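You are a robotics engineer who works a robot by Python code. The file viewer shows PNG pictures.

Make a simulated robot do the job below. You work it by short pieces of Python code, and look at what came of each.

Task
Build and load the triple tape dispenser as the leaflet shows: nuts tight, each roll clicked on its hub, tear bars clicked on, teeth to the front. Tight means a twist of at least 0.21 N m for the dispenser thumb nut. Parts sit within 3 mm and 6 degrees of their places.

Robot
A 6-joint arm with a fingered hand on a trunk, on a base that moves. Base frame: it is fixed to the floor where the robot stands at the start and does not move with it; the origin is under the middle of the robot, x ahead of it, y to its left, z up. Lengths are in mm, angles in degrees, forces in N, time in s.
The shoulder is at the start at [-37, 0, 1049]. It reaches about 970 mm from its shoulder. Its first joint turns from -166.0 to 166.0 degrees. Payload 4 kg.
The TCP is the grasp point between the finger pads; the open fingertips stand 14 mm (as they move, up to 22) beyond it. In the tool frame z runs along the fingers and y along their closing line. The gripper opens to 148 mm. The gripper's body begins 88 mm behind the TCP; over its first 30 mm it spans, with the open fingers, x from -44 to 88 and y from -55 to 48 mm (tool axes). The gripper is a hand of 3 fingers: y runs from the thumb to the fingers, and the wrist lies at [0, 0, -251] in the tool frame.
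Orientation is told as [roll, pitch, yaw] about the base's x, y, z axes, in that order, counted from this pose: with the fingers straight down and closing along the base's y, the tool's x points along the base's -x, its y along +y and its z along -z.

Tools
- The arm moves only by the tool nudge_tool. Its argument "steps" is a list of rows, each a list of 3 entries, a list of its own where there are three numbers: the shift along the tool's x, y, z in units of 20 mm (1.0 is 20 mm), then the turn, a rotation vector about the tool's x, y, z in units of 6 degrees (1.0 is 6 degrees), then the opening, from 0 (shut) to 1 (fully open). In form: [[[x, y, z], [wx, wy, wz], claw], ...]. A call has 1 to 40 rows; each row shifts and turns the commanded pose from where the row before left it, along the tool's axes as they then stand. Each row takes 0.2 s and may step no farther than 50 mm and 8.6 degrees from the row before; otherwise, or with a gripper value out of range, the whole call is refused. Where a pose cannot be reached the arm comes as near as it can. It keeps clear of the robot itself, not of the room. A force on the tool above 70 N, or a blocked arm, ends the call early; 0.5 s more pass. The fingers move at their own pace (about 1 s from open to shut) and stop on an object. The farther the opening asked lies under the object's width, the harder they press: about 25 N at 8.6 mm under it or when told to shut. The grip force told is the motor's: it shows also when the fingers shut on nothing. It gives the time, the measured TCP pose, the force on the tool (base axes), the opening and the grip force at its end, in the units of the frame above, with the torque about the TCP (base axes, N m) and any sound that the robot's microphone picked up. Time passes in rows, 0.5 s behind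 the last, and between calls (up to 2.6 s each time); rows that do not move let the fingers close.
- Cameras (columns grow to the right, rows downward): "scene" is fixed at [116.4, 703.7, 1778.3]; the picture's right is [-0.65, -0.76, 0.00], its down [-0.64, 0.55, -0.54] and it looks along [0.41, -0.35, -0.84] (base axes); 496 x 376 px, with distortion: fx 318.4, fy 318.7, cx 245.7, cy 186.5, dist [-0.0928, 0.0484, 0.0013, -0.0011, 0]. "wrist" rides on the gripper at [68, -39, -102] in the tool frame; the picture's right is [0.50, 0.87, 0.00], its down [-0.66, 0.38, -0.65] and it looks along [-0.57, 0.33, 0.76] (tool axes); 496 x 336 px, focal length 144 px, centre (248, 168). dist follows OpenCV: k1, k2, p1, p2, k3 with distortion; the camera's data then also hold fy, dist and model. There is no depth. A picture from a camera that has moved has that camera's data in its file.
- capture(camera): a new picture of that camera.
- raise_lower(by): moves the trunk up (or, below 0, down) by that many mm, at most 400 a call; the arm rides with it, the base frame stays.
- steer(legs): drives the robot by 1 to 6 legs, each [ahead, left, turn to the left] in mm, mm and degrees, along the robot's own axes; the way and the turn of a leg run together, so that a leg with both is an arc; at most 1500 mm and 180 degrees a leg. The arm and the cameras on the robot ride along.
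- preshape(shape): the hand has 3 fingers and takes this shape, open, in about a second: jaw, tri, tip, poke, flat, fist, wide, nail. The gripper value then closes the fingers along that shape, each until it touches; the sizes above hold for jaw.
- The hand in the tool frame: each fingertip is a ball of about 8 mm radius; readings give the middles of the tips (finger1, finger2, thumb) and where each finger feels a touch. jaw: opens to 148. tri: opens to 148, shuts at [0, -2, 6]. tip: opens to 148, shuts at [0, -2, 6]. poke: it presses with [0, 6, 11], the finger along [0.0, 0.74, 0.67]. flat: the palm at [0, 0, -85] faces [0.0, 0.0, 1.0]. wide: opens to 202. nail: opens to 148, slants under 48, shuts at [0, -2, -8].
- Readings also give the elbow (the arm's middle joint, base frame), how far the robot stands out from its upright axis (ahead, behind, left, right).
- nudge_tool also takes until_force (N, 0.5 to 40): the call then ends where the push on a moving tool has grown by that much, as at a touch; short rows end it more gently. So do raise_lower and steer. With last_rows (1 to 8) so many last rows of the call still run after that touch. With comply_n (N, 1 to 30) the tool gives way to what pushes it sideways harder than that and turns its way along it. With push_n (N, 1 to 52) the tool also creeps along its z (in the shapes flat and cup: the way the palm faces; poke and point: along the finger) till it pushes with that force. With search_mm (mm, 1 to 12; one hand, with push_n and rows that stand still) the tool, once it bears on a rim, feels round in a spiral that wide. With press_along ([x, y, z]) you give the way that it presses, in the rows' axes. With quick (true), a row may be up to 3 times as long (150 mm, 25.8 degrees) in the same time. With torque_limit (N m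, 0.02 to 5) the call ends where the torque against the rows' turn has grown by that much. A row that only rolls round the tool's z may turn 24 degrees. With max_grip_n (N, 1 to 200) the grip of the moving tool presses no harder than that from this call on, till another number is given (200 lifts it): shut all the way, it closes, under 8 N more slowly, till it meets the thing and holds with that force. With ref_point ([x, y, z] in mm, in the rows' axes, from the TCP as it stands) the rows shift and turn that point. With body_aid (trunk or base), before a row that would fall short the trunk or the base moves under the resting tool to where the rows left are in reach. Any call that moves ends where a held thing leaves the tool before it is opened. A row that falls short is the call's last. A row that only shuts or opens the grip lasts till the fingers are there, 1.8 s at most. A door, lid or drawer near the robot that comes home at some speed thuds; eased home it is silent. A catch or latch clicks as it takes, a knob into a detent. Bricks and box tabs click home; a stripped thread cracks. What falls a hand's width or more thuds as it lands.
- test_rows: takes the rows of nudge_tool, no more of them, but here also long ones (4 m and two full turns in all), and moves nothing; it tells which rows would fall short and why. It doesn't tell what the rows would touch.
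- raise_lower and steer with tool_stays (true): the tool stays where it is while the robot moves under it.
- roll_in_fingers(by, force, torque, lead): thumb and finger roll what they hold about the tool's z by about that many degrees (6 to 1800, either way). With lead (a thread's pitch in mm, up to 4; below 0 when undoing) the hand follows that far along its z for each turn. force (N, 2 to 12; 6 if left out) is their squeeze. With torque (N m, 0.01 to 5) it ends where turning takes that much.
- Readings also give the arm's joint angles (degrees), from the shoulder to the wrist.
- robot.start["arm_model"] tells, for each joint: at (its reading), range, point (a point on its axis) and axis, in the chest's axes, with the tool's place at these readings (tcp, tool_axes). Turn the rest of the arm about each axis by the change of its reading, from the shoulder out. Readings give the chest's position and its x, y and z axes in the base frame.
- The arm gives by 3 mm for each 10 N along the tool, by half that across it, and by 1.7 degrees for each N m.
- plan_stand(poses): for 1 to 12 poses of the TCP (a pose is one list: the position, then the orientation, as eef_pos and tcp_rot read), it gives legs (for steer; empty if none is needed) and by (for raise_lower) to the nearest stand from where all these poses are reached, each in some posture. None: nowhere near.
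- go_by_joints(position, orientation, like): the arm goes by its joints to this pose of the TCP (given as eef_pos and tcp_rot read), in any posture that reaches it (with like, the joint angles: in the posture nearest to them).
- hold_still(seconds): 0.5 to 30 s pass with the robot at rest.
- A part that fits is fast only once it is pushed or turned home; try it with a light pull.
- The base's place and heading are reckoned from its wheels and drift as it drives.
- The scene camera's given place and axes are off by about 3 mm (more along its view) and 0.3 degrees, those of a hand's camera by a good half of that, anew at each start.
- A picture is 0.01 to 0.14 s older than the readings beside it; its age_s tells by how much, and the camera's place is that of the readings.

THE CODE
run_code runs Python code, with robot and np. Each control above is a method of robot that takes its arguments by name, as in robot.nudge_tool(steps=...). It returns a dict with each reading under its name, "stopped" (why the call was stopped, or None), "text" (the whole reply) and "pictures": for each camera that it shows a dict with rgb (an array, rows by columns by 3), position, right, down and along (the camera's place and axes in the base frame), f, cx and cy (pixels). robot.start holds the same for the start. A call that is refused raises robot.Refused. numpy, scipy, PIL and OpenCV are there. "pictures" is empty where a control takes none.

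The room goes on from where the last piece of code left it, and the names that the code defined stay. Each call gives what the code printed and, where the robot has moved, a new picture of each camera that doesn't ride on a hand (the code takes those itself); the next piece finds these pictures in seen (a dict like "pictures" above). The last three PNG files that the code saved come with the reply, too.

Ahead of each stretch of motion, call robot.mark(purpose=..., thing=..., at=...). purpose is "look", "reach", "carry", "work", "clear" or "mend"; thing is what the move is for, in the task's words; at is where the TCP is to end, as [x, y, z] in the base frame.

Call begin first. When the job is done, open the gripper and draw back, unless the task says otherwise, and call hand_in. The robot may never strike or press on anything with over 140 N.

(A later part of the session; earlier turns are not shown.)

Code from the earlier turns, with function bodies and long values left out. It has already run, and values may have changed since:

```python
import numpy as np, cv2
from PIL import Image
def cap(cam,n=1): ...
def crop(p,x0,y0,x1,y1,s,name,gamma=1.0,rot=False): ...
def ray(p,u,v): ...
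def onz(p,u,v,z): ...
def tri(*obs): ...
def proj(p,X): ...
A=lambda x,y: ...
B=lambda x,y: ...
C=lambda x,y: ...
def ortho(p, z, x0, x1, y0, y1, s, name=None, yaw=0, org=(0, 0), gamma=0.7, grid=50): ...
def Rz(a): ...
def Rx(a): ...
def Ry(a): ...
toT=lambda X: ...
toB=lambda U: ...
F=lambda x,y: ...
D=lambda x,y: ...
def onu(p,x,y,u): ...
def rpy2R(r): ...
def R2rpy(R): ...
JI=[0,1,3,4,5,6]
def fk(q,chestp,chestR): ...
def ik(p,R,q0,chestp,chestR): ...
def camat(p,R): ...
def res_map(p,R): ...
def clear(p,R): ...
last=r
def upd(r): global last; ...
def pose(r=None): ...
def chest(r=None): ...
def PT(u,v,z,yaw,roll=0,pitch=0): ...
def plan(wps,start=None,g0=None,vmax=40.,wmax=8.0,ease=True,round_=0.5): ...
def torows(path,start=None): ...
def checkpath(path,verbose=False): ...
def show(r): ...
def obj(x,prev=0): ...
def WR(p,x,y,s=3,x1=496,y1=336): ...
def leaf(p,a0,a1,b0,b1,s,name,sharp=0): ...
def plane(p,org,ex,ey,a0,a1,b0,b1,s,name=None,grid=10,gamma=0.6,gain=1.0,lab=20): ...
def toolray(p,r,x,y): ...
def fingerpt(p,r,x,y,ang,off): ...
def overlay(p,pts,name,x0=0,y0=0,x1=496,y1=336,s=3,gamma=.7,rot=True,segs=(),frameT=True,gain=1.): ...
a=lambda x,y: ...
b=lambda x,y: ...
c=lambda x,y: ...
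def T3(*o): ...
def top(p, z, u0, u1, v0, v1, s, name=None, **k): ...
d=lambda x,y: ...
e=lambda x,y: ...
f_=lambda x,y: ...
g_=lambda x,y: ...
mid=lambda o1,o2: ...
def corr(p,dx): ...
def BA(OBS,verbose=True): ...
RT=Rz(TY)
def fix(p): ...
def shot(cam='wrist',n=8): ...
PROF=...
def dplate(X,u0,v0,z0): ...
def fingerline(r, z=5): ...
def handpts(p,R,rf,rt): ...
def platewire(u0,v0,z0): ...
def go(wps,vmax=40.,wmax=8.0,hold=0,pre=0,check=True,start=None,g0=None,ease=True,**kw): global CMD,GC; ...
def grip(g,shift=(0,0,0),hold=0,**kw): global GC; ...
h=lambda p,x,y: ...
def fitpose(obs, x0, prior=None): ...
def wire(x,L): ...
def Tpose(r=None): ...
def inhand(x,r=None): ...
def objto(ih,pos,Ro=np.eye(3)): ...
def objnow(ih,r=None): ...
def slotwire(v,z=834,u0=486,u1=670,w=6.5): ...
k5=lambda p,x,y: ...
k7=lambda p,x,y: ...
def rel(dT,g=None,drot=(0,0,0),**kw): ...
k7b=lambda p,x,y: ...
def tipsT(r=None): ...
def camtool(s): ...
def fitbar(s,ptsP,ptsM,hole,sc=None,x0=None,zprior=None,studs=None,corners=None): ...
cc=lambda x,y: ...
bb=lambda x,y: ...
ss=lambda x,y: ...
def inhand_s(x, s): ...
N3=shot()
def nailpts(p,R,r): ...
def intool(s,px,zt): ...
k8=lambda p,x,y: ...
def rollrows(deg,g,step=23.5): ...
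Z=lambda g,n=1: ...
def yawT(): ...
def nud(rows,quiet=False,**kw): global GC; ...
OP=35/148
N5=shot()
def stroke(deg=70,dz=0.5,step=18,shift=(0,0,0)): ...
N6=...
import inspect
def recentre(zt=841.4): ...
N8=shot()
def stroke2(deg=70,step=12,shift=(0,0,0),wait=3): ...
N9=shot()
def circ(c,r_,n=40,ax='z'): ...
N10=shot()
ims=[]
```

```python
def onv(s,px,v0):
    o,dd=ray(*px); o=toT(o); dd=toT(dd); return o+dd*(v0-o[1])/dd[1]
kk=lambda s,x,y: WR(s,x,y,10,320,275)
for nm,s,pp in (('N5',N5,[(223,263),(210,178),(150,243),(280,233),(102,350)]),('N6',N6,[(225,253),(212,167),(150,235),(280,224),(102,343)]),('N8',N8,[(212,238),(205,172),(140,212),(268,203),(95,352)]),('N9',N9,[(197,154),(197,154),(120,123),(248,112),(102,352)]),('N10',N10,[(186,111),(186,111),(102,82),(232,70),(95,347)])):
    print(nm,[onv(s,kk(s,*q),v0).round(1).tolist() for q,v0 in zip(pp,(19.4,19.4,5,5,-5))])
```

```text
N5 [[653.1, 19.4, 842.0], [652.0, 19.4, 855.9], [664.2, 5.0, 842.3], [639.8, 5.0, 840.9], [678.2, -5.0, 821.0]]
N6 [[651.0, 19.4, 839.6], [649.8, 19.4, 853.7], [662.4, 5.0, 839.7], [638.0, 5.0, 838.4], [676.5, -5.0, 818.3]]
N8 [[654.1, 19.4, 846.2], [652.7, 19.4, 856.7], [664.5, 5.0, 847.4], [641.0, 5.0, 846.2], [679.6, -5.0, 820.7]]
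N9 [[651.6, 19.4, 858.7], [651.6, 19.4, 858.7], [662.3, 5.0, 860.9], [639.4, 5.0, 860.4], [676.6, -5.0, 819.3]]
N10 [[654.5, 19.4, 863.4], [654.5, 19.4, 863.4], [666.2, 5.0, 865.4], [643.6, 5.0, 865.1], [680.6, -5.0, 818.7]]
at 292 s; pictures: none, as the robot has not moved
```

```python
robot.mark(purpose='mend',thing='thumb nut on the left stud: undo it until the clamp bar lies flat again',at=toB([652,249,841]).tolist())
def unstroke(shift=(0,0,0),deg=70):
    a=rollrows(-deg,0,14); b=rollrows(deg,OP,18); b[0][0]=[shift[0]/20,shift[1]/20,shift[2]/20]
    return a+Z(OP)+b+Z(0,2)
def farend(s,name='cmp.png'):
    crop(s,260,200,320,275,10,name,1.0,True)
r=nud(unstroke(recentre(841.0))+unstroke(),max_grip_n=16)
U1=shot(); farend(U1)
```

```text
t 299.6 T: [652.5 248.4 842.5] rpyT [   0.2   -0.5 -143.1] F [ 0.5 -0.9  0.4] M [0.01, 0.01, 0.0] w 23.0 ff 11.1 q [0.8, 39.9, 0.0, 111.4, -1.0, 23.8, 50.6]
    mean force: [1.18, -1.11, -0.1]
    fingertips: [[15.5, 10.6, -8.3], [-15.4, 9.6, -9.1], [-0.3, -19.1, -9.5]]
    touch: [[13.0, 4.4, -2.5], [-11.9, 4.4, -3.7], [1.5, -13.9, -3.2]]
    joints allow a turn about the tool's z of: [120.0, -220.0]
    stops so far: 1
at 300 s; pictures: scene, cmp.png
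```

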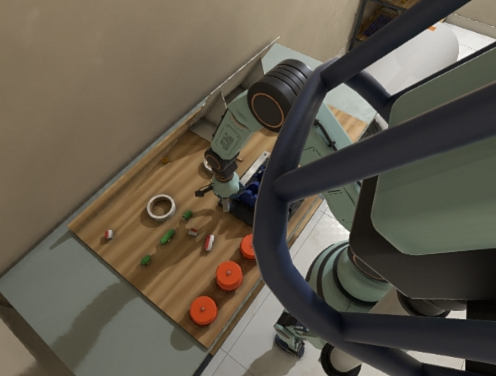

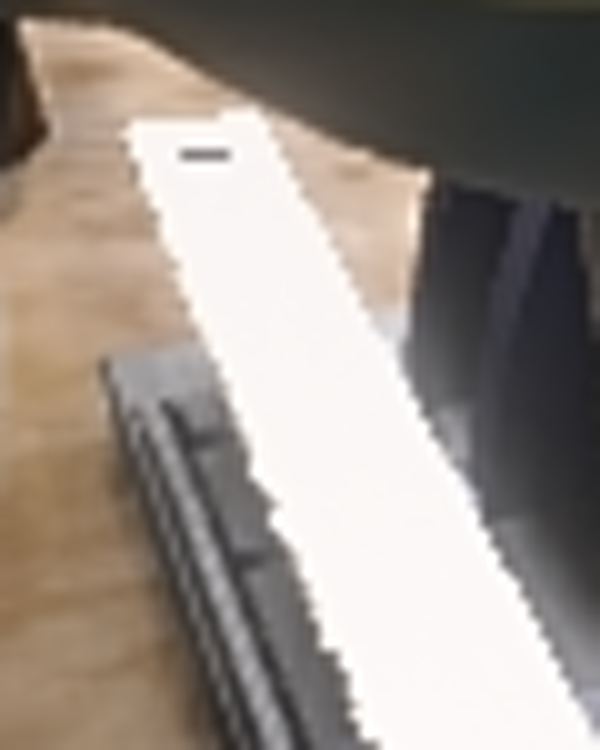

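```python
r=nud(unstroke(recentre(840.6))+unstroke()+unstroke(),max_grip_n=16)
U2=shot(); farend(U2)
```

```text
t 311.9 T: [651.2 249.8 841.5] rpyT [  -0.1   -0.5 -143. ] F [-0.7 -0.7 -0.1] M [0.01, 0.02, 0.01] w 23.9 ff 11.2 q [0.9, 40.2, 0.0, 111.3, -0.2, 23.7, 49.7]
    mean force: [-0.24, -0.58, 0.36]
    fingertips: [[16.8, 9.9, -9.2], [-15.5, 9.7, -9.8], [0.0, -19.8, -8.9]]
    touch: [[12.1, 8.4, -7.3], [-10.7, 6.9, -7.7], [0.7, -14.1, -8.1]]
    joints allow a turn about the tool's z of: [120.0, -220.0]
    stops so far: 1
at 312 s; pictures: scene, cmp.png
```

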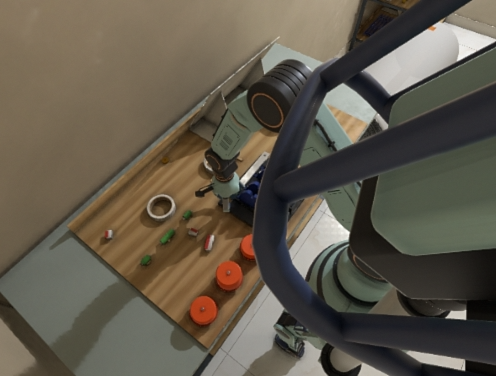

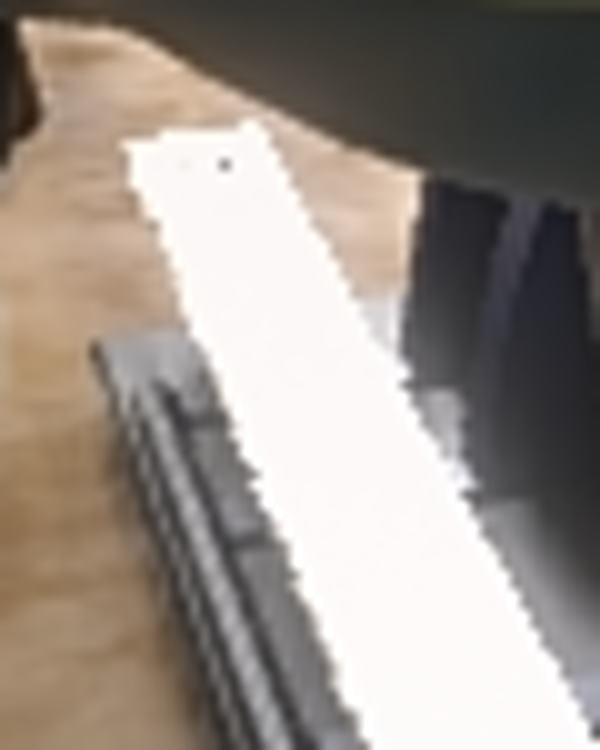

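```python
for k_ in range(2):
    r=nud(unstroke(recentre(841.0))+unstroke()+unstroke(),max_grip_n=16)
    if r['stopped']: break
U3=shot(); farend(U3)
```

```text
t 323.6 T: [651.4 249.6 841. ] rpyT [   0.    -0.6 -142.9] F [ 0.5 -1.3  0.6] M [0.03, 0.01, 0.03] w 23.3 ff 11.4 q [0.8, 40.3, 0.0, 111.2, -0.7, 23.9, 50.3]
    mean force: [0.39, -0.97, 0.18]
    fingertips: [[16.8, 9.9, -9.2], [-15.5, 9.7, -9.8], [-0.3, -18.2, -9.4]]
    touch: [[12.4, 5.8, -7.6], [-11.0, 5.0, -7.5], [-0.6, -13.8, -7.4]]
    joints allow a turn about the tool's z of: [120.0, -220.0]
    stops so far: 1
t 336.0 T: [651.2 248.4 840.8] rpyT [   0.3   -0.6 -142.9] F [-0.2  1.2 -1.1] M [-0.03, -0.0, 0.03] w 23.3 ff 15.7 q [0.6, 40.3, 0.0, 111.3, -1.5, 23.5, 51.0]
    mean force: [-0.14, 0.02, 0.15]
    fingertips: [[16.3, 8.9, -9.2], [-15.6, 8.9, -9.3], [-0.3, -18.2, -9.4]]
    touch: [[12.5, 5.1, -8.5], [-10.7, 8.2, -5.8], [2.0, -13.8, -8.4]]
    joints allow a turn about the tool's z of: [120.0, -220.0]
    stops so far: 1
at 336 s; pictures: scene, cmp.png
```

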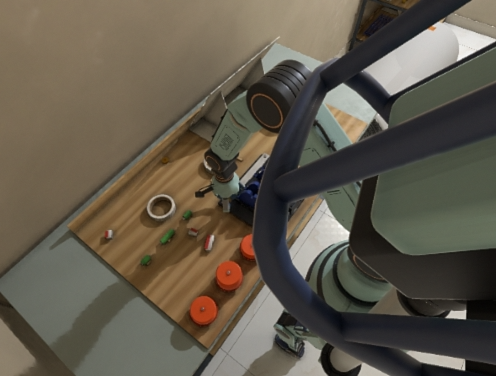

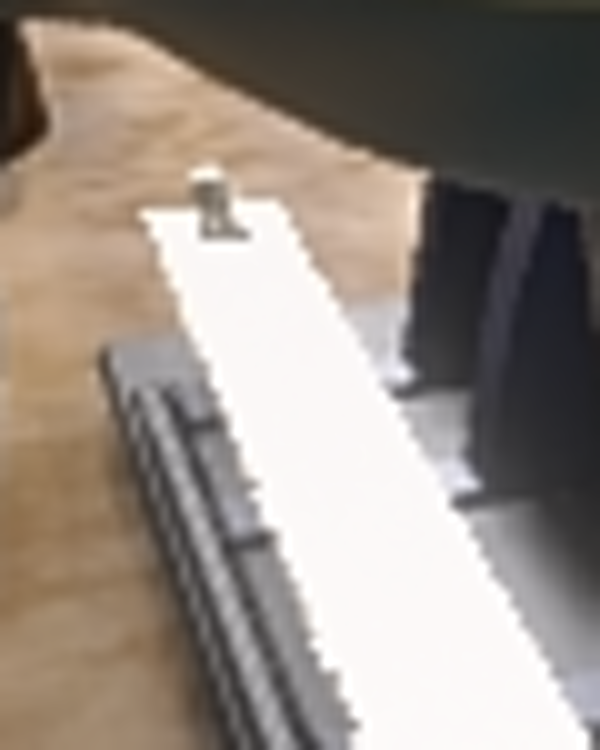

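```python
r=nud(unstroke(recentre(841.0))+unstroke()+rollrows(-50,0,14)+Z(42/148,2),max_grip_n=16)
U4=shot(); crop(U4,0,0,496,336,3,'w.png',.7,True)
S7=shot('scene',8); crop(S7,100,100,300,260,7,'s.png',.8)
print(PROF)
```

```text
t 346.1 T: [653.5 249.2 839.9] rpyT [  0.1  -0.5 -93.2] F [-0.4  0.1  0.4] M [0.03, -0.02, 0.04] w 42.0 ff 0.1 q [0.7, 40.2, 0.0, 111.5, -0.7, 23.1, 0.6]
    mean force: [-0.12, 0.0, 0.03]
    fingertips: [[25.8, 14.5, -8.3], [-24.7, 13.5, -8.1], [0.2, -28.6, -9.2]]
    joints allow a turn about the tool's z of: [170.0, -170.0]
    stops so far: 1
[[-87.    0. ]
 [-87.   50. ]
 [-77.   50. ]
 [-76.   34. ]
 [-68.   34. ]
 [-66.   50. ]
 [-45.   57. ]
 [-20.   80. ]
 [ -8.   80. ]
 [ -4.   75. ]
 [ -4.   59. ]
 [  4.   59. ]
 [  4.   75. ]
 [  9.   80. ]
 [ 20.   80. ]
 [ 34.   65. ]
 [ 45.   39. ]
 [ 54.    8. ]
 [ 94.5   8. ]
 [ 94.5   0. ]]
at 346 s; pictures: scene, w.png, s.png
```

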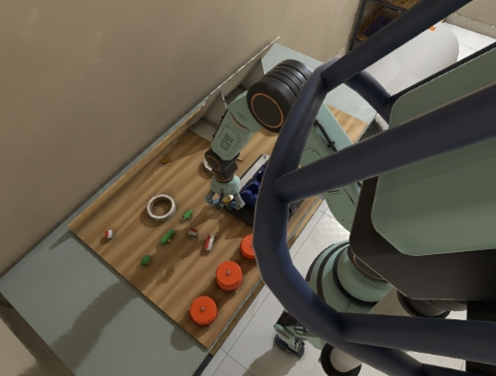

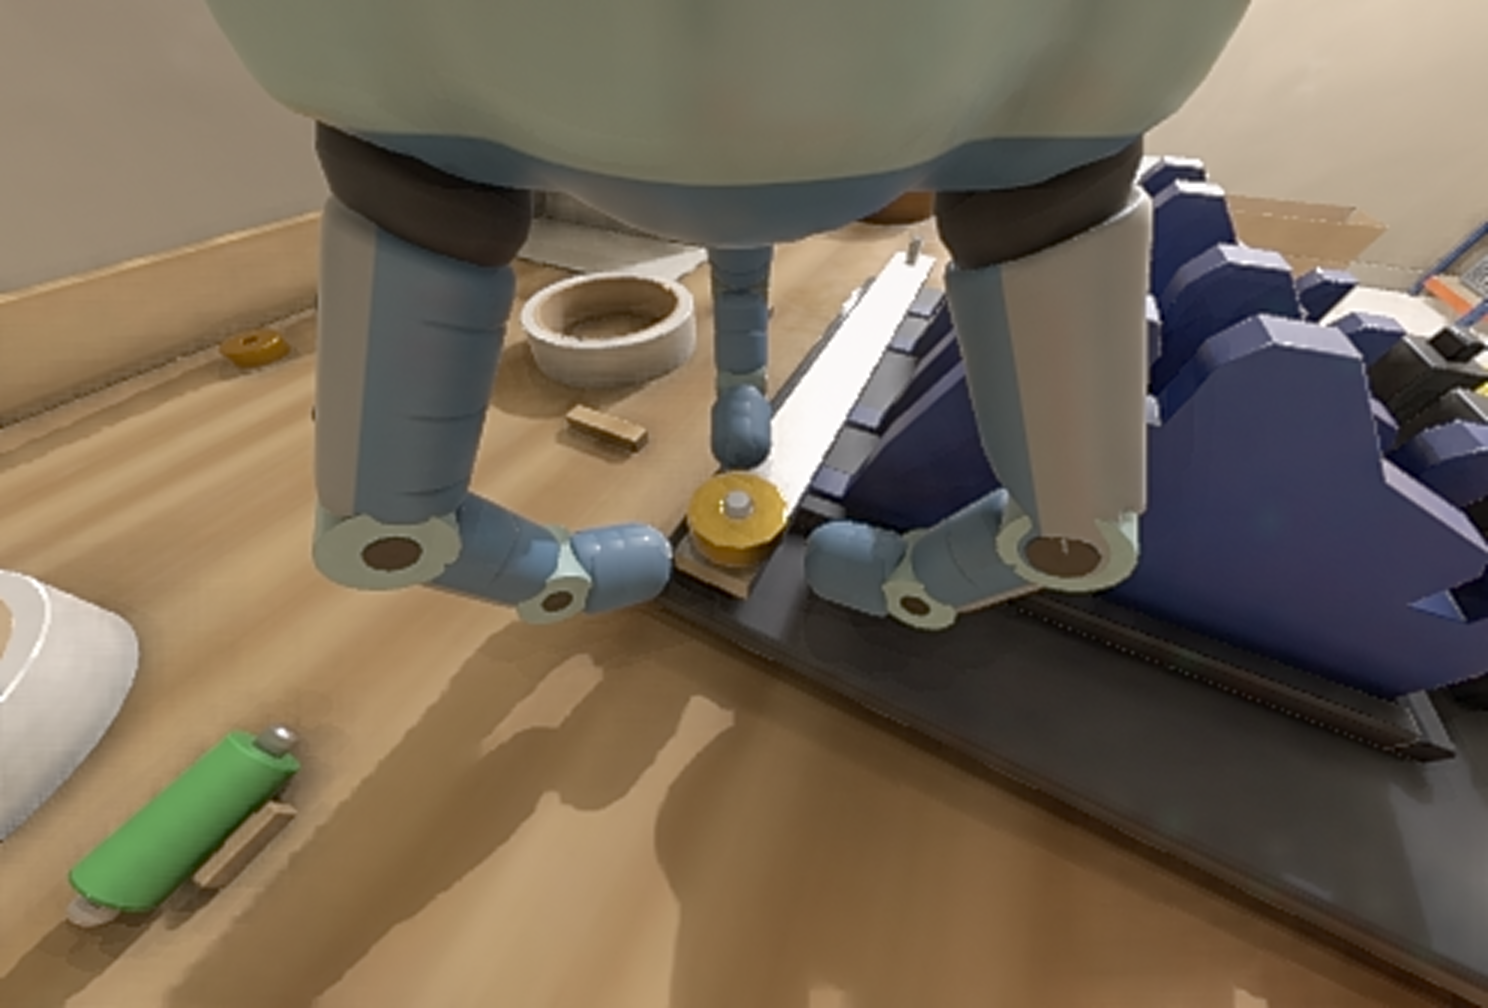

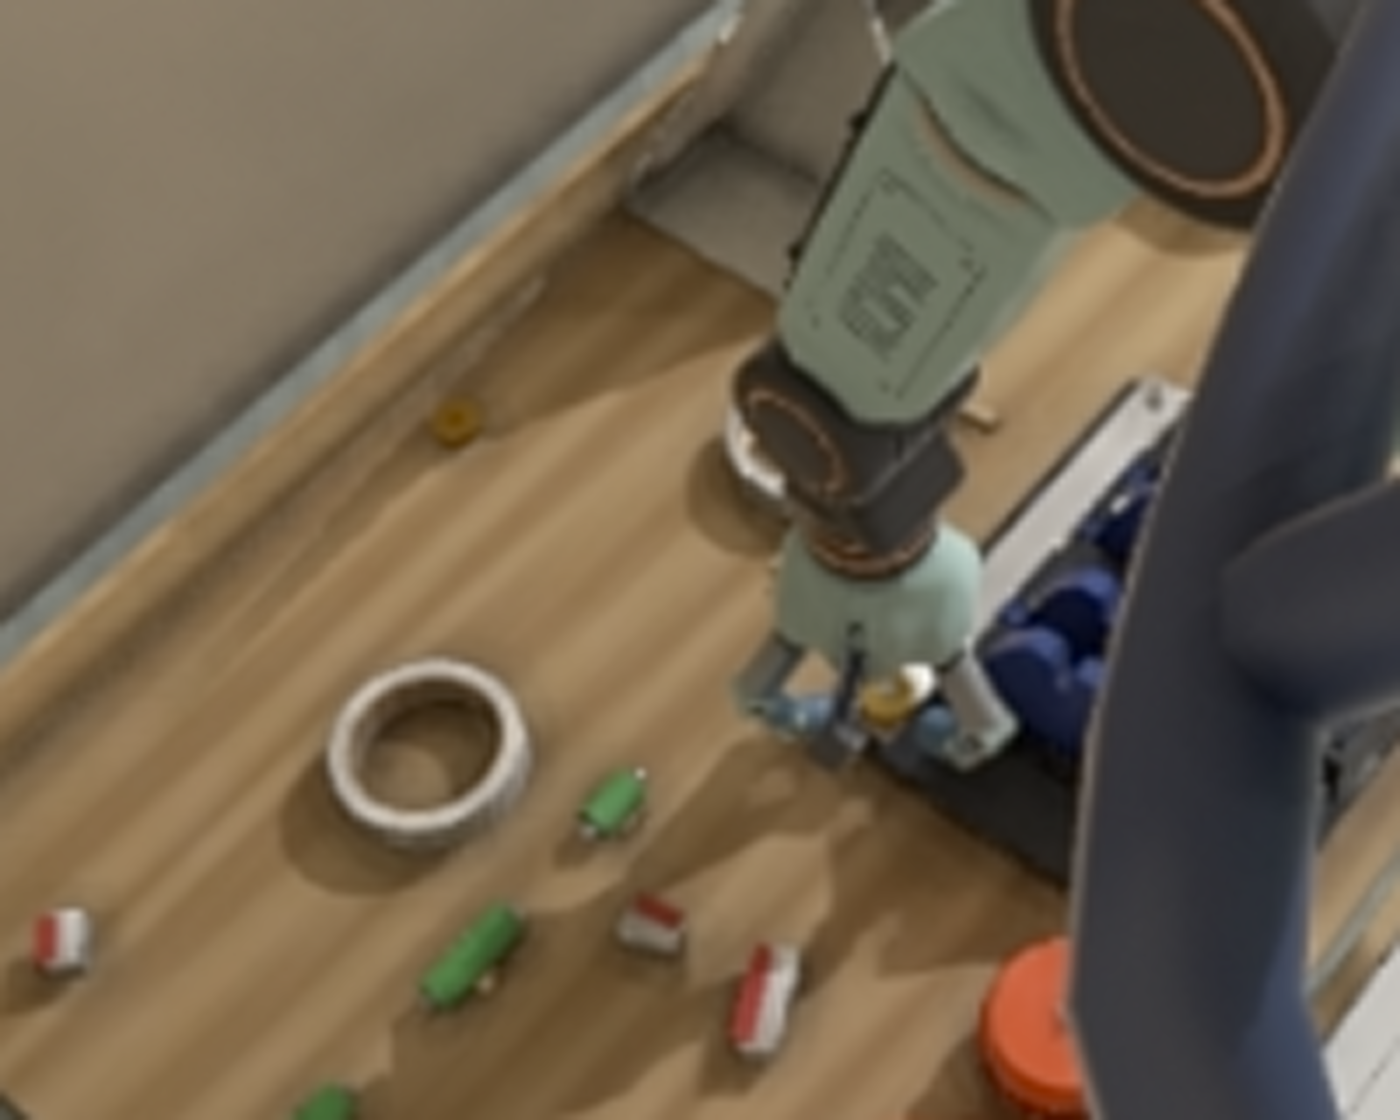

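```python
crop(U4,385,205,440,240,20,'a.png',.7,True)
crop(S7,150,145,185,175,24,'b.png',.7)
for ps_ in ([PT(961,240,809,-90)],[PT(930,240,809,-90)]):
    print(robot.plan_stand(poses=[list(map(float,np.r_[p,R2rpy(R)])) for p,R in ps_])['text'])
```

```text
legs: None
by: None
legs: None
by: None
at 346 s; pictures: scene, a.png, b.png
```

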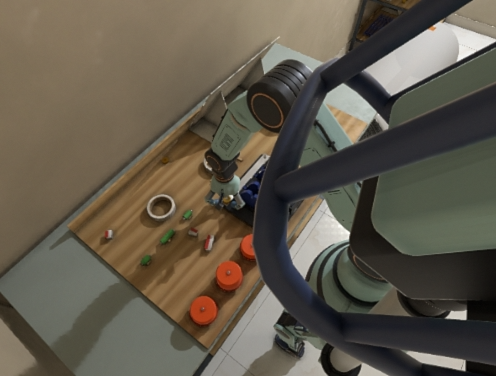

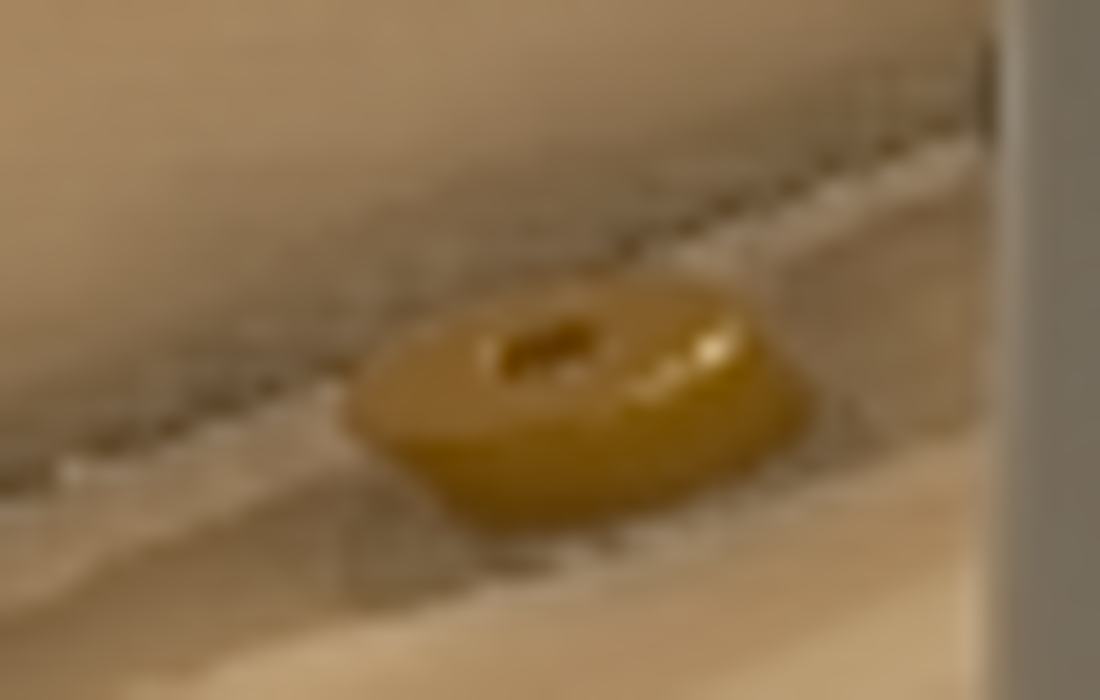

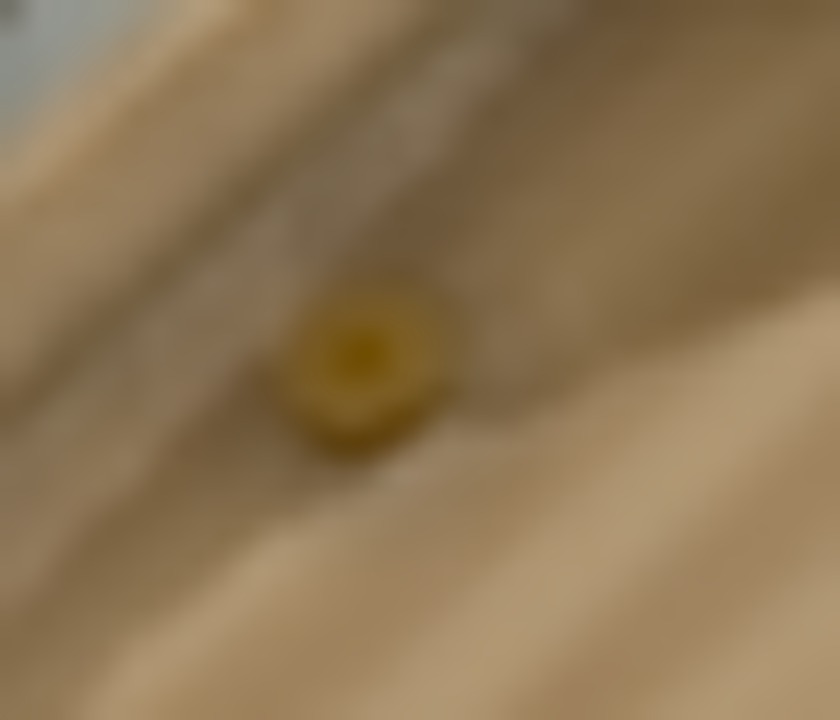

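```python
a=WR(U4,548,350,20,440,240); b=(S7,150+(362+.5)/24-.5,145+(352+.5)/24-.5)
print(T3(a,b),toT(onz(*a,819)),toT(onz(*b,819)))
for q in ((60,475),(300,388),(700,228),(950,128)): print('rail',toT(onz(*WR(U4,*q,20,440,240),809)))
for q in ((20,400),(420,40)): print('railS',toT(onz(S7,150+q[0]/24-.5,145+q[1]/24-.5,809)))
for q in ((5,298),(300,215)):
    o,d_=ray(*WR(U4,*q)); o=toT(o); d_=toT(d_); print('top',o+d_*(1005-o[0])/d_[0])
cp,cR=chest(); q=np.array(last['joint angles'])[JI]
for pit in (-12,-14,-16,-18,-20):
    R=RT@Ry(pit)@rpy2R([0,0,-90]); print(pit,toT(R[:,2]), ik(toB([971,240,819]),R,q,cp,cR))
```

```text
(array([962.6, 240.5, 820.8]), [1.6, 1.6]) [969.2 237.4 819. ] [963.6 241.5 819. ]
rail [1011.1  262.3  809. ]
rail [1009.9  245.1  809. ]
rail [1011.   211.4  809. ]
rail [1011.7  187.5  809. ]
railS [1009.  277.  809.]
railS [1009.5  184.3  809. ]
top [1005.   291.1  856.1]
top [1005.   162.3  858. ]
-12 [ 0.2  0.  -1. ] (array([ 0.3, 86.7, 12.1,  0.7, 62.1, -3.1]), np.float64(9.173823724905045))
-14 [ 0.2 -0.  -1. ] (array([ 0.3, 86.8, 12.1,  0.8, 61.1, -3.2]), np.float64(3.8915668784220556))
-16 [ 0.3  0.  -1. ] (array([ 0.4, 82.8, 20.8,  1. , 55.3, -3.4]), np.float64(2.944534640877075e-13))
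-18 [ 0.3  0.  -1. ] (array([ 0.4, 78.1, 31.2,  1.3, 47.6, -3.7]), np.float64(5.043023177920918e-13))
-20 [ 0.3 -0.  -0.9] (array([ 0.4, 75.4, 37.5,  1.6, 42. , -4. ]), np.float64(1.5211674685572055e-12))
at 346 s; pictures: none, as the robot has not moved
```

```python
def PTP(u,v,z,yaw,pit=0,rol=0): return toB([u,v,z]),RT@Ry(pit)@Rx(rol)@rpy2R([0,0,yaw])
Rd=Ry(-17)@rpy2R([0,0,-90]); tb=np.array([0,-9,-8.5])
tcp=np.array([962.6,240,819+8])-Rd@tb; print(tcp)
robot.mark(purpose='reach',thing='second thumb nut',at=toB(tcp).tolist())
r=go([PTP(656,250,880,-93)+(42/148,),PTP(760,248,905,-91,-6)+(20/148,),PTP(930,241,875,-90,-16)+(0,),PTP(tcp[0],tcp[1],tcp[2]+18,-90,-17)+(0,)],vmax=45,max_grip_n=10)
B1=shot(); crop(B1,100,0,400,230,5,'w.png',.7,True); print(tipsT())
```

```text
[973.7 240.  821.5]
rows 11 ik err 0.0 qmin [ 0.4 34.9 26.8 -0.4 25.9 -3.9] qmax [  0.6  78.4 111.4   1.3  52.7   0.3]
t 349.0 T: [972.  238.9 839.7] rpyT [ 16.6   0.2 -89.9] F [-0.7 -0.4  1. ] M [0.0, -0.03, 0.01] w 0.0 ff 9.9 q [0.6, 77.8, 0.0, 28.0, 1.4, 52.6, -3.9]
    fingertips: [[5.7, 3.0, -6.4], [-6.3, 2.5, -8.1], [0.0, -6.1, -7.5]]
    joints allow a turn about the tool's z of: [170.0, -160.0]
    stops so far: 1
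[[973.1 244.6 846.7]
 [972.1 232.6 848.2]
 [964.1 238.9 845.1]]
at 349 s; pictures: scene, w.png
```

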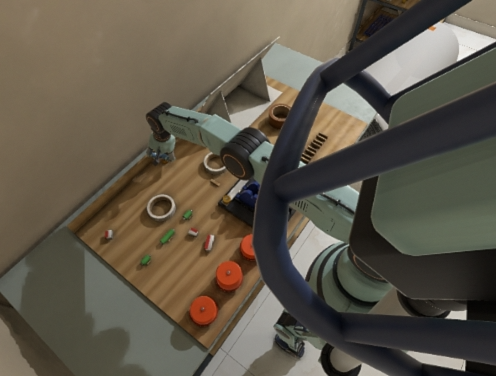

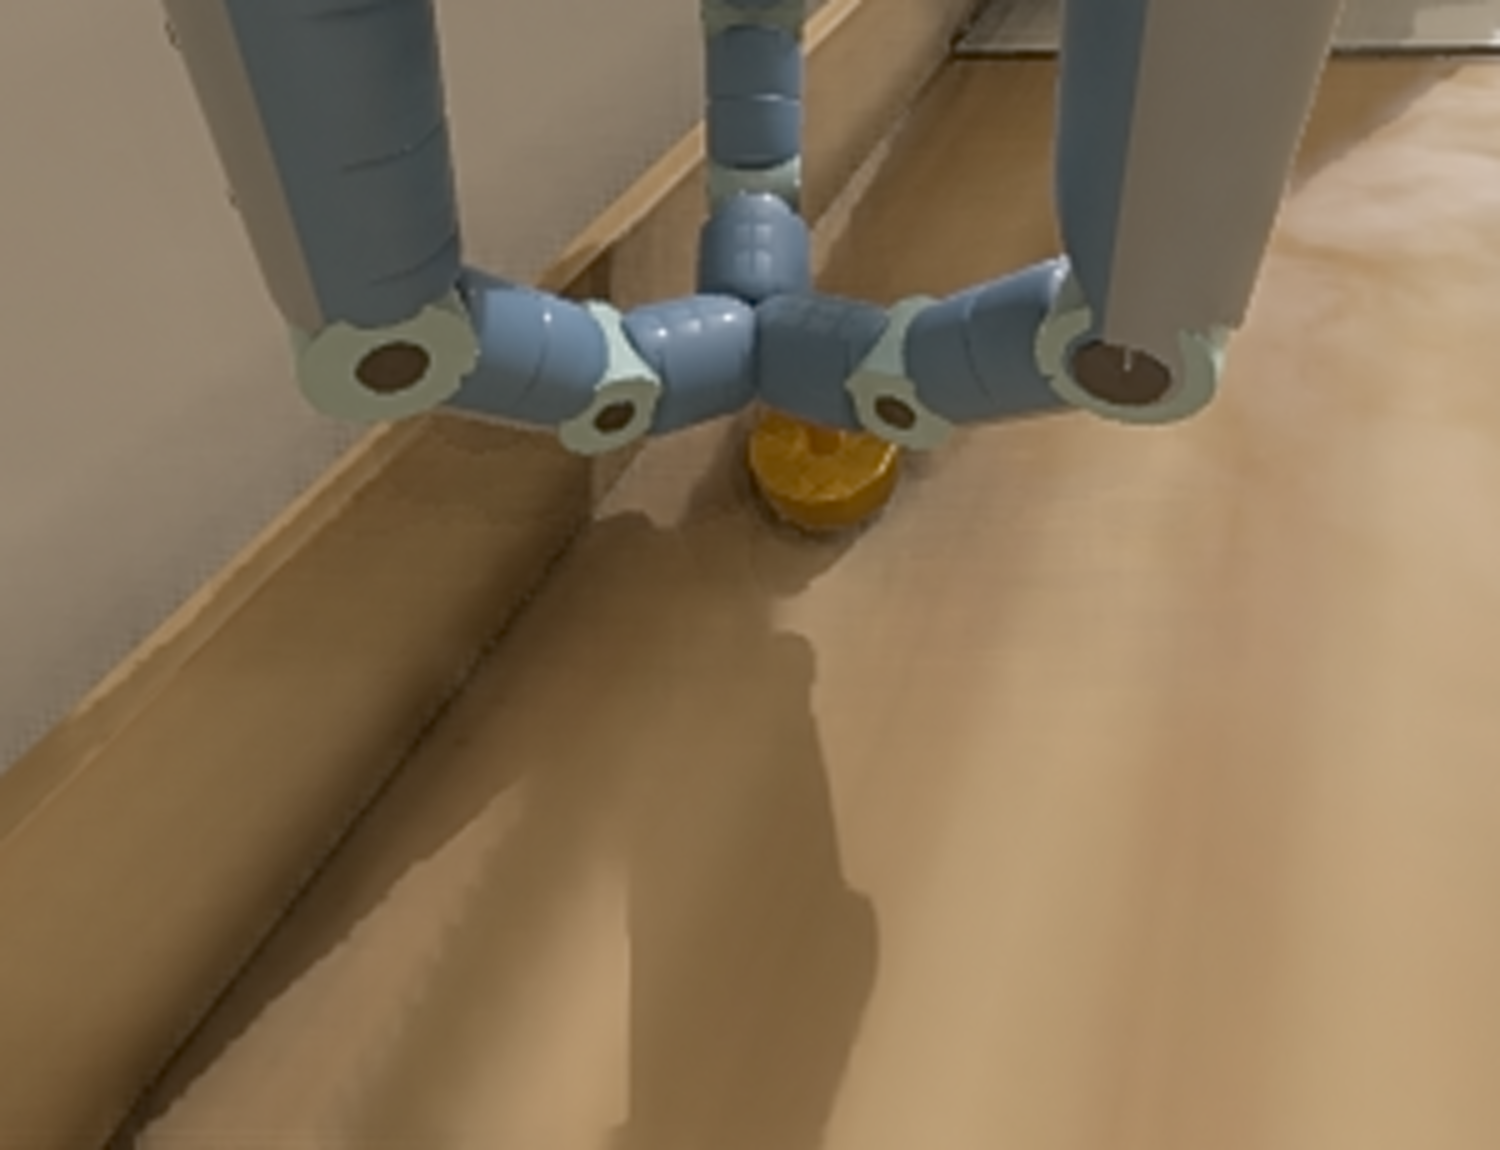

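```python
nb=toT(onz(*k5(B1,824,438),819)); print(nb, camtool(B1)[0])
Pc,Rc=camtool(B1); th=Pc+Rc@np.array([0,-6.1,-7.5]); d_=nb+[1.5,0,8]-th; print(d_)
r=go([rel([d_[0],d_[1],-10]),rel([d_[0],d_[1],d_[2]-4])],vmax=8,until_force=3)
if r['stopped']:
    robot.mark(purpose='work',thing='second thumb nut: slide it within reach',at=toB(Tpose()[0]+[-85,0,0]).tolist())
    p,R=pose(); dn=(R.T@np.array([0,0,-1.])).tolist()
    rows=[[(R.T@toB([-s_,0,0])/20).tolist(),[0,0,0],0] for s_ in (3,7,12,14,14,14,12,6,3)]
    r=nud(rows,push_n=4,press_along=dn)
    B2=shot(); crop(B2,100,0,400,230,5,'w.png',.7,True); print(tipsT())
```

```text
[960.3 238.5 819. ] [970.9 238.8 838.5]
[ -1.1  -0.3 -17. ]
rows 4 ik err 0.0 qmin [ 0.6 78.5 24.9  1.5 52.4 -3.9] qmax [ 0.6 81.  27.1  1.5 52.7 -3.9]
t 350.6 T: [970.1 239.5 822.5] rpyT [ 16.6   0.2 -89.9] F [-1.1  0.1  0.8] M [-0.0, -0.02, 0.03] w 0.0 ff 10.3 q [0.6, 79.5, 0.0, 27.2, 1.5, 51.6, -3.9]
    fingertips: [[5.7, 3.0, -6.4], [-6.3, 2.5, -8.1], [0.0, -6.1, -7.5]]
    joints allow a turn about the tool's z of: [170.0, -160.0]
    stops so far: 1
    stopped in row 4: the force on the tool changed by as much as was asked; the commanded pose now lies on the row's line, as far along as the tool got
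t 352.6 T: [885.9 239.5 812.3] rpyT [ 16.7   0.2 -89.9] F [ 0.4 -0.2  0.3] M [-0.01, 0.04, -0.02] w 0.0 ff 10.4 q [1.0, 61.2, 0.0, 69.4, 2.8, 27.6, -6.0]
    fingertips: [[5.7, 3.0, -6.4], [-6.3, 2.5, -8.1], [0.0, -6.1, -7.5]]
    touch: [-, -, [0.3, -31.3, -5.6]]
    joints allow a turn about the tool's z of: [180.0, -160.0]
    stops so far: 1
[[887.  245.2 819.3]
 [886.  233.2 820.8]
 [877.9 239.5 817.7]]
at 353 s; pictures: scene, w.png
```

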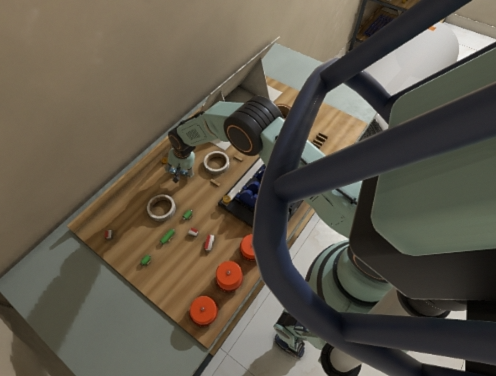

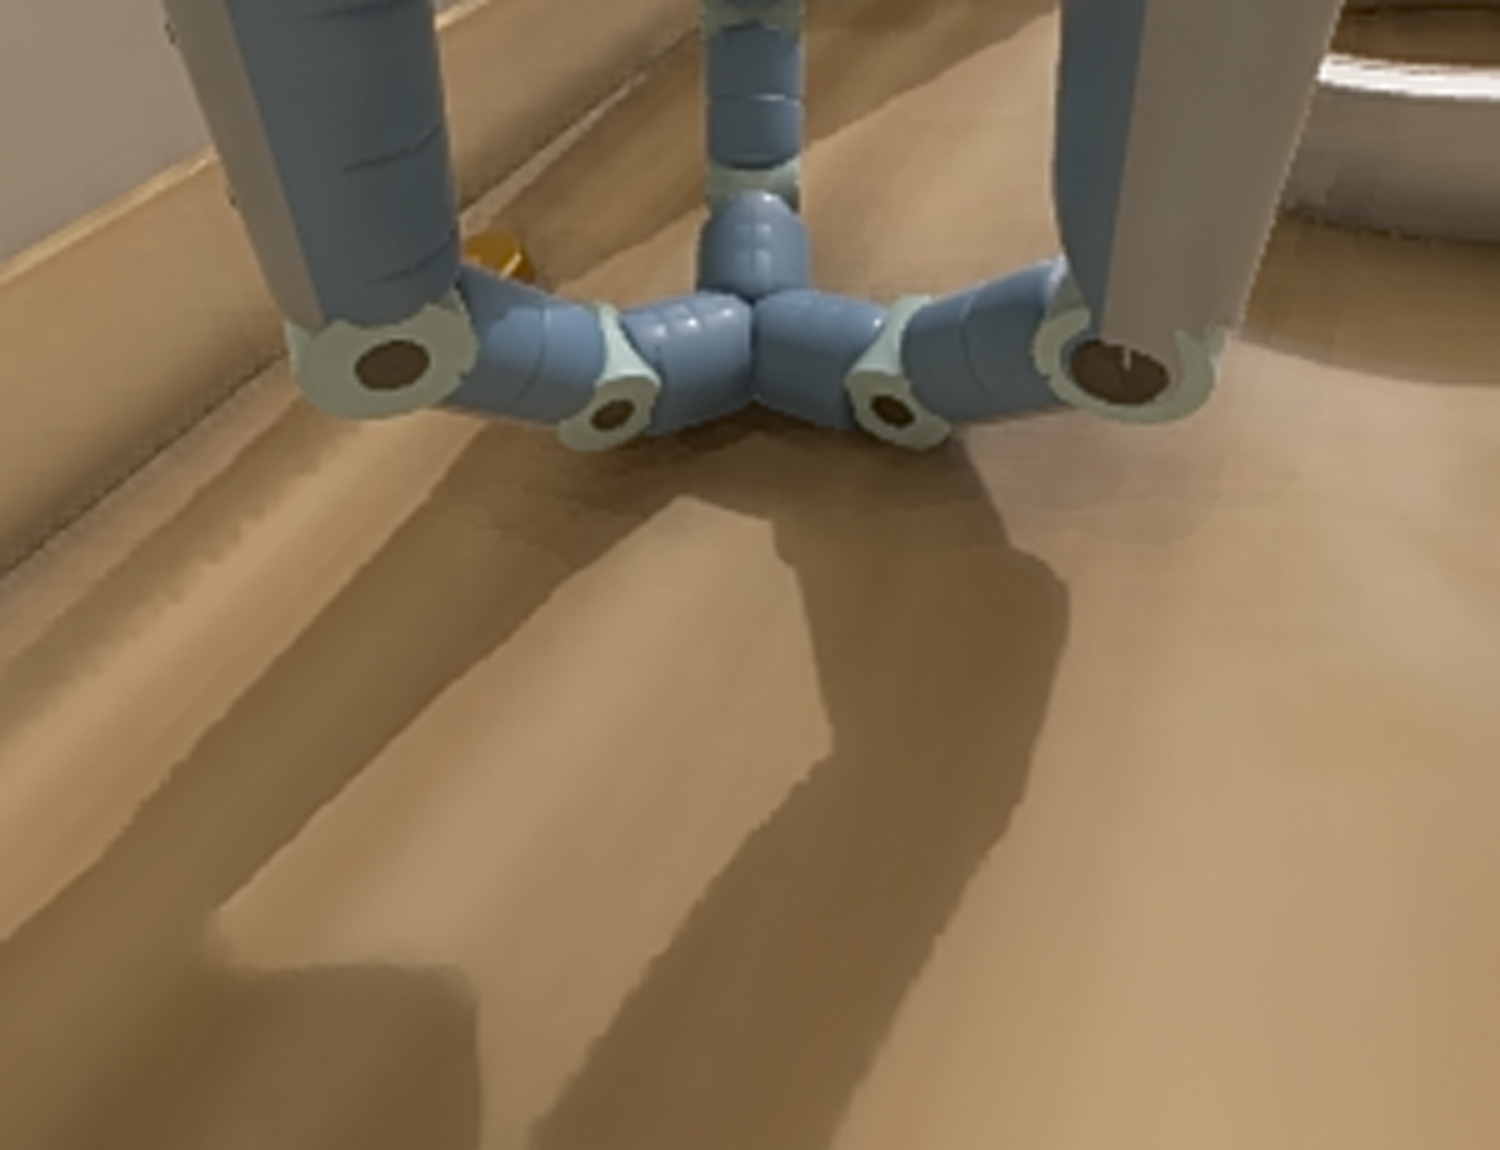

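```python
S8=shot('scene',8); crop(S8,140,130,210,200,14,'b.png',.7)
print(toT(onz(*k5(B2,490,252),819)))
```

```text
[958.2 234.8 819. ]
at 353 s; pictures: b.png
```

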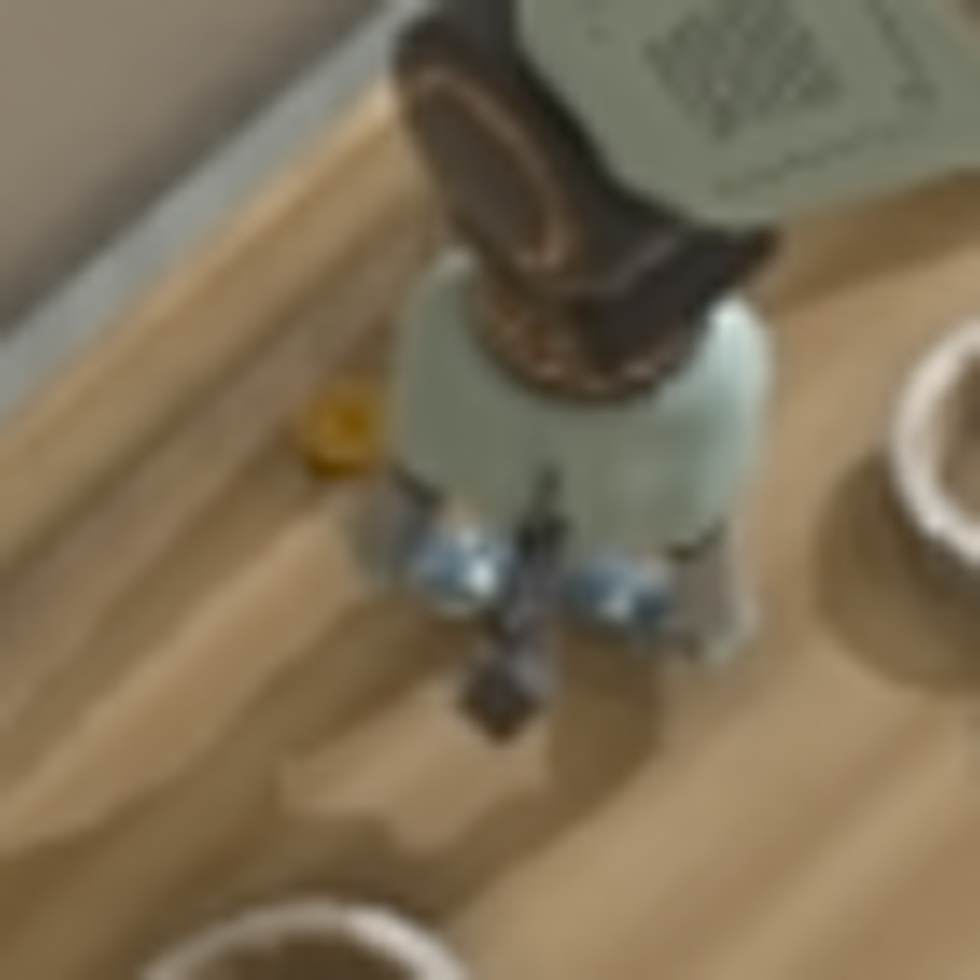

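```python
robot.mark(purpose='mend',thing='second thumb nut: the fingertips slid off, take it round its rim',at=toB([960,239,820]).tolist())
r=go([PTP(890,240,868,-90,-14)+(30/148,)],vmax=30)
r=upd(robot.preshape(shape='tip')); GC=1; show(r)
r=go([PTP(925,240,866,-90,-14)+(70/148,),PTP(960,239.5,846,-90,-14.3)+(42/148,)],vmax=16,hold=1)
B3=shot(); crop(B3,100,0,400,230,5,'w.png',.7,True); print(tipsT())
```

```text
rows 3 ik err 0.0 qmin [ 0.7 57.4 66.3  1.4 30.2 -5.3] qmax [ 0.9 60.2 68.5  2.3 37.2 -4.3]
t 353.7 T: [890.3 241.1 868.5] rpyT [ 14.    0.  -89.8] F [-0.2 -0.3 -0.3] M [-0.02, -0.01, 0.03] w 27.2 ff 0.0 q [0.7, 56.9, 0.0, 67.0, 1.3, 37.0, -4.4]
    fingertips: [[18.8, 11.3, -7.5], [-18.8, 10.3, -8.2], [-0.7, -22.0, -7.2]]
    joints allow a turn about the tool's z of: [170.0, -160.0]
    stops so far: 1
t 354.6 T: [890.2 241.  868. ] rpyT [ 14.    0.  -89.8] F [-1.2  0.1 -0.4] M [-0.03, -0.01, 0.0] w 139.4 ff 0.0 q [0.7, 57.0, 0.0, 67.0, 1.3, 37.0, -4.4]
    fingertips: [[68.4, 39.6, 5.3], [-68.6, 39.7, 6.1], [0.0, -79.8, 5.2]]
    stops so far: 1
rows 6 ik err 0.0 qmin [ 0.4 58.8 30.5  1.  38.8 -4.3] qmax [ 0.6 75.9 63.2  1.4 54.2 -3.5]
t 356.7 T: [959.2 236.8 846.5] rpyT [ 14.3  -0.2 -90.5] F [-0.1  0.   0. ] M [0.02, 0.03, 0.02] w 45.9 ff 0.1 q [0.6, 74.9, 0.0, 32.4, 0.7, 53.3, -3.1]
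    fingertips: [[25.8, 14.9, 5.6], [-26.1, 16.0, 5.3], [0.0, -32.6, 6.0]]
    joints allow a turn about the tool's z of: [170.0, -170.0]
    stops so far: 1
[[975.3 262.5 844.7]
 [975.8 210.6 845.4]
 [929.1 237.1 832.6]]
at 357 s; pictures: scene, w.png
```

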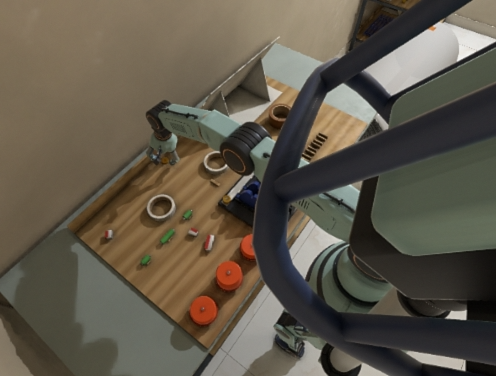

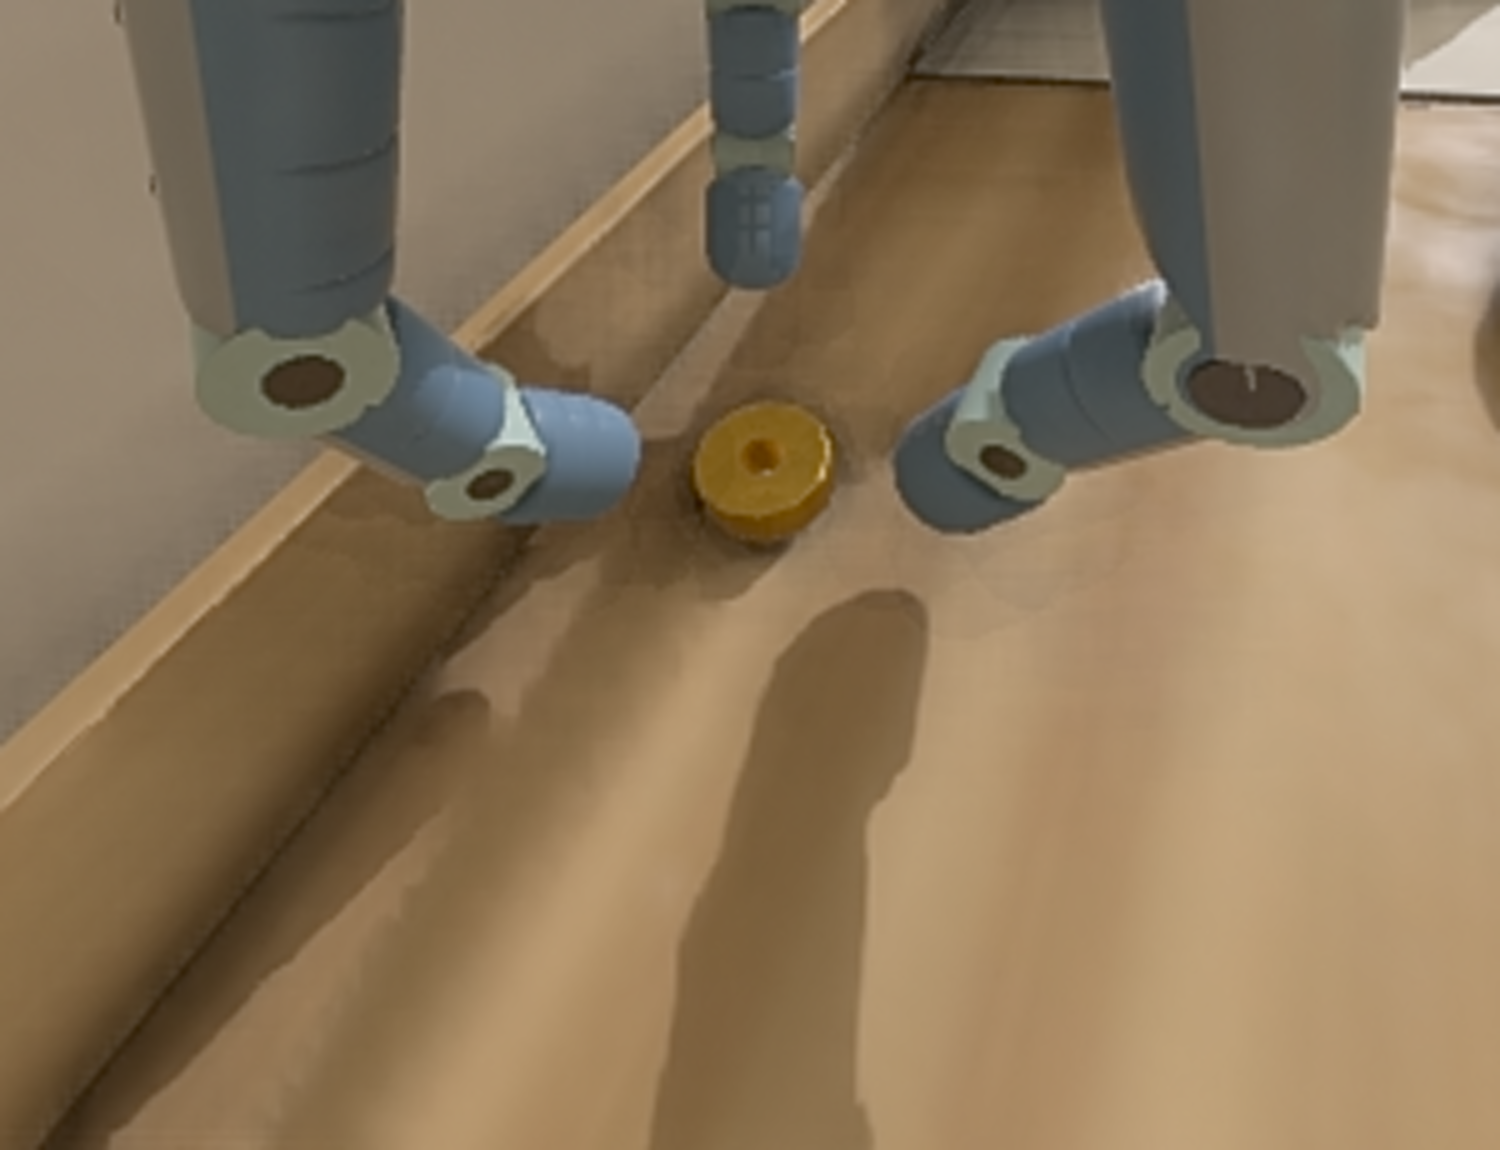

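```python
nb=toT(onz(*k5(B3,762,458),819)); Pc,Rc=camtool(B3); print(nb,Pc)
nb=nb+ (Tpose()[0]-Pc)*0.5
cp,cR=chest(); q=np.array(last['joint angles'])[JI]
for th_ in (12.5,13,13.5,14):
    Rd=Ry(-th_)@rpy2R([0,0,-90]); tcp=nb-Rd@np.array([0,-1,5.6]); tcp[2]=827
    print(th_,tcp,ik(toB(tcp),RT@Rd,q,cp,cR))
```

```text
[961.3 240.6 819. ] [958.8 237.4 847. ]
12.5 [961.3 240.3 827. ] (array([ 0.3, 86. , 12.1,  0.7, 64.1, -3.1]), np.float64(0.9490268397607261))
13 [961.3 240.3 827. ] (array([ 0.3, 83.8, 16.9,  0.8, 61.2, -3.2]), np.float64(7.058476543657263e-13))
13.5 [961.2 240.3 827. ] (array([ 0.3, 81.3, 22. ,  0.8, 58. , -3.3]), np.float64(5.075046569684362e-13))
14 [961.2 240.3 827. ] (array([ 0.4, 79.8, 25.3,  0.9, 55.7, -3.3]), np.float64(7.191266244899199e-13))
at 357 s; pictures: none, as the robot has not moved
```

```python
r=go([PTP(961.3,240.3,834,-90,-13.2)+(35/148,),PTP(961.3,240.3,824,-90,-13.2)+(33/148,)],vmax=6,until_force=3)
p,R=pose(); dn=(R.T@np.array([0,0,-1.])).tolist()
r=grip(0,hold=3,push_n=2,press_along=dn,max_grip_n=8)
B4=shot(); crop(B4,170,80,330,220,8,'w.png',.7,True); print(tipsT())
```

```text
rows 5 ik err 0.0 qmin [ 0.3 76.7 18.2  0.6 55.  -3.2] qmax [ 0.4 83.4 29.1  0.8 60.1 -3. ]
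t 358.3 T: [962.4 241.  829.9] rpyT [ 13.3   0.4 -90. ] F [ 1.4 -1.   1.1] M [-0.03, 0.02, 0.01] w 30.2 ff 8.5 q [0.5, 81.4, 0.0, 21.3, 1.3, 59.0, -3.6]
    fingertips: [[13.4, 7.8, 2.9], [-12.3, 6.9, 3.0], [0.1, -17.8, 3.0]]
    touch: [[11.2, 7.5, 11.1], [-11.1, 4.3, 12.1], [2.0, -13.0, 5.2]]
    joints allow a turn about the tool's z of: [170.0, -160.0]
    stops so far: 1
    stopped in row 5: the force on the tool changed by as much as was asked; the commanded pose now lies on the row's line, as far along as the tool got
t 360.1 T: [962.1 241.5 829.7] rpyT [ 13.3   0.3 -90. ] F [-1.9 -0.6  3.1] M [0.03, -0.02, 0.0] w 20.4 ff 7.7 q [0.5, 81.5, 0.0, 20.9, 1.3, 59.2, -3.6]
    mean force: [-0.47, -0.23, 3.04]
    fingertips: [[13.7, 8.0, 5.4], [-11.0, 8.2, 4.6], [0.4, -16.8, 5.1]]
    touch: [[12.5, 5.7, 14.3], [-9.9, 6.7, 13.6], [1.7, -11.9, 7.2]]
    joints allow a turn about the tool's z of: [170.0, -160.0]
    stops so far: 1
[[971.1 255.2 826.4]
 [971.1 230.5 827.1]
 [946.9 242.  820.9]]
at 360 s; pictures: scene, w.png
```

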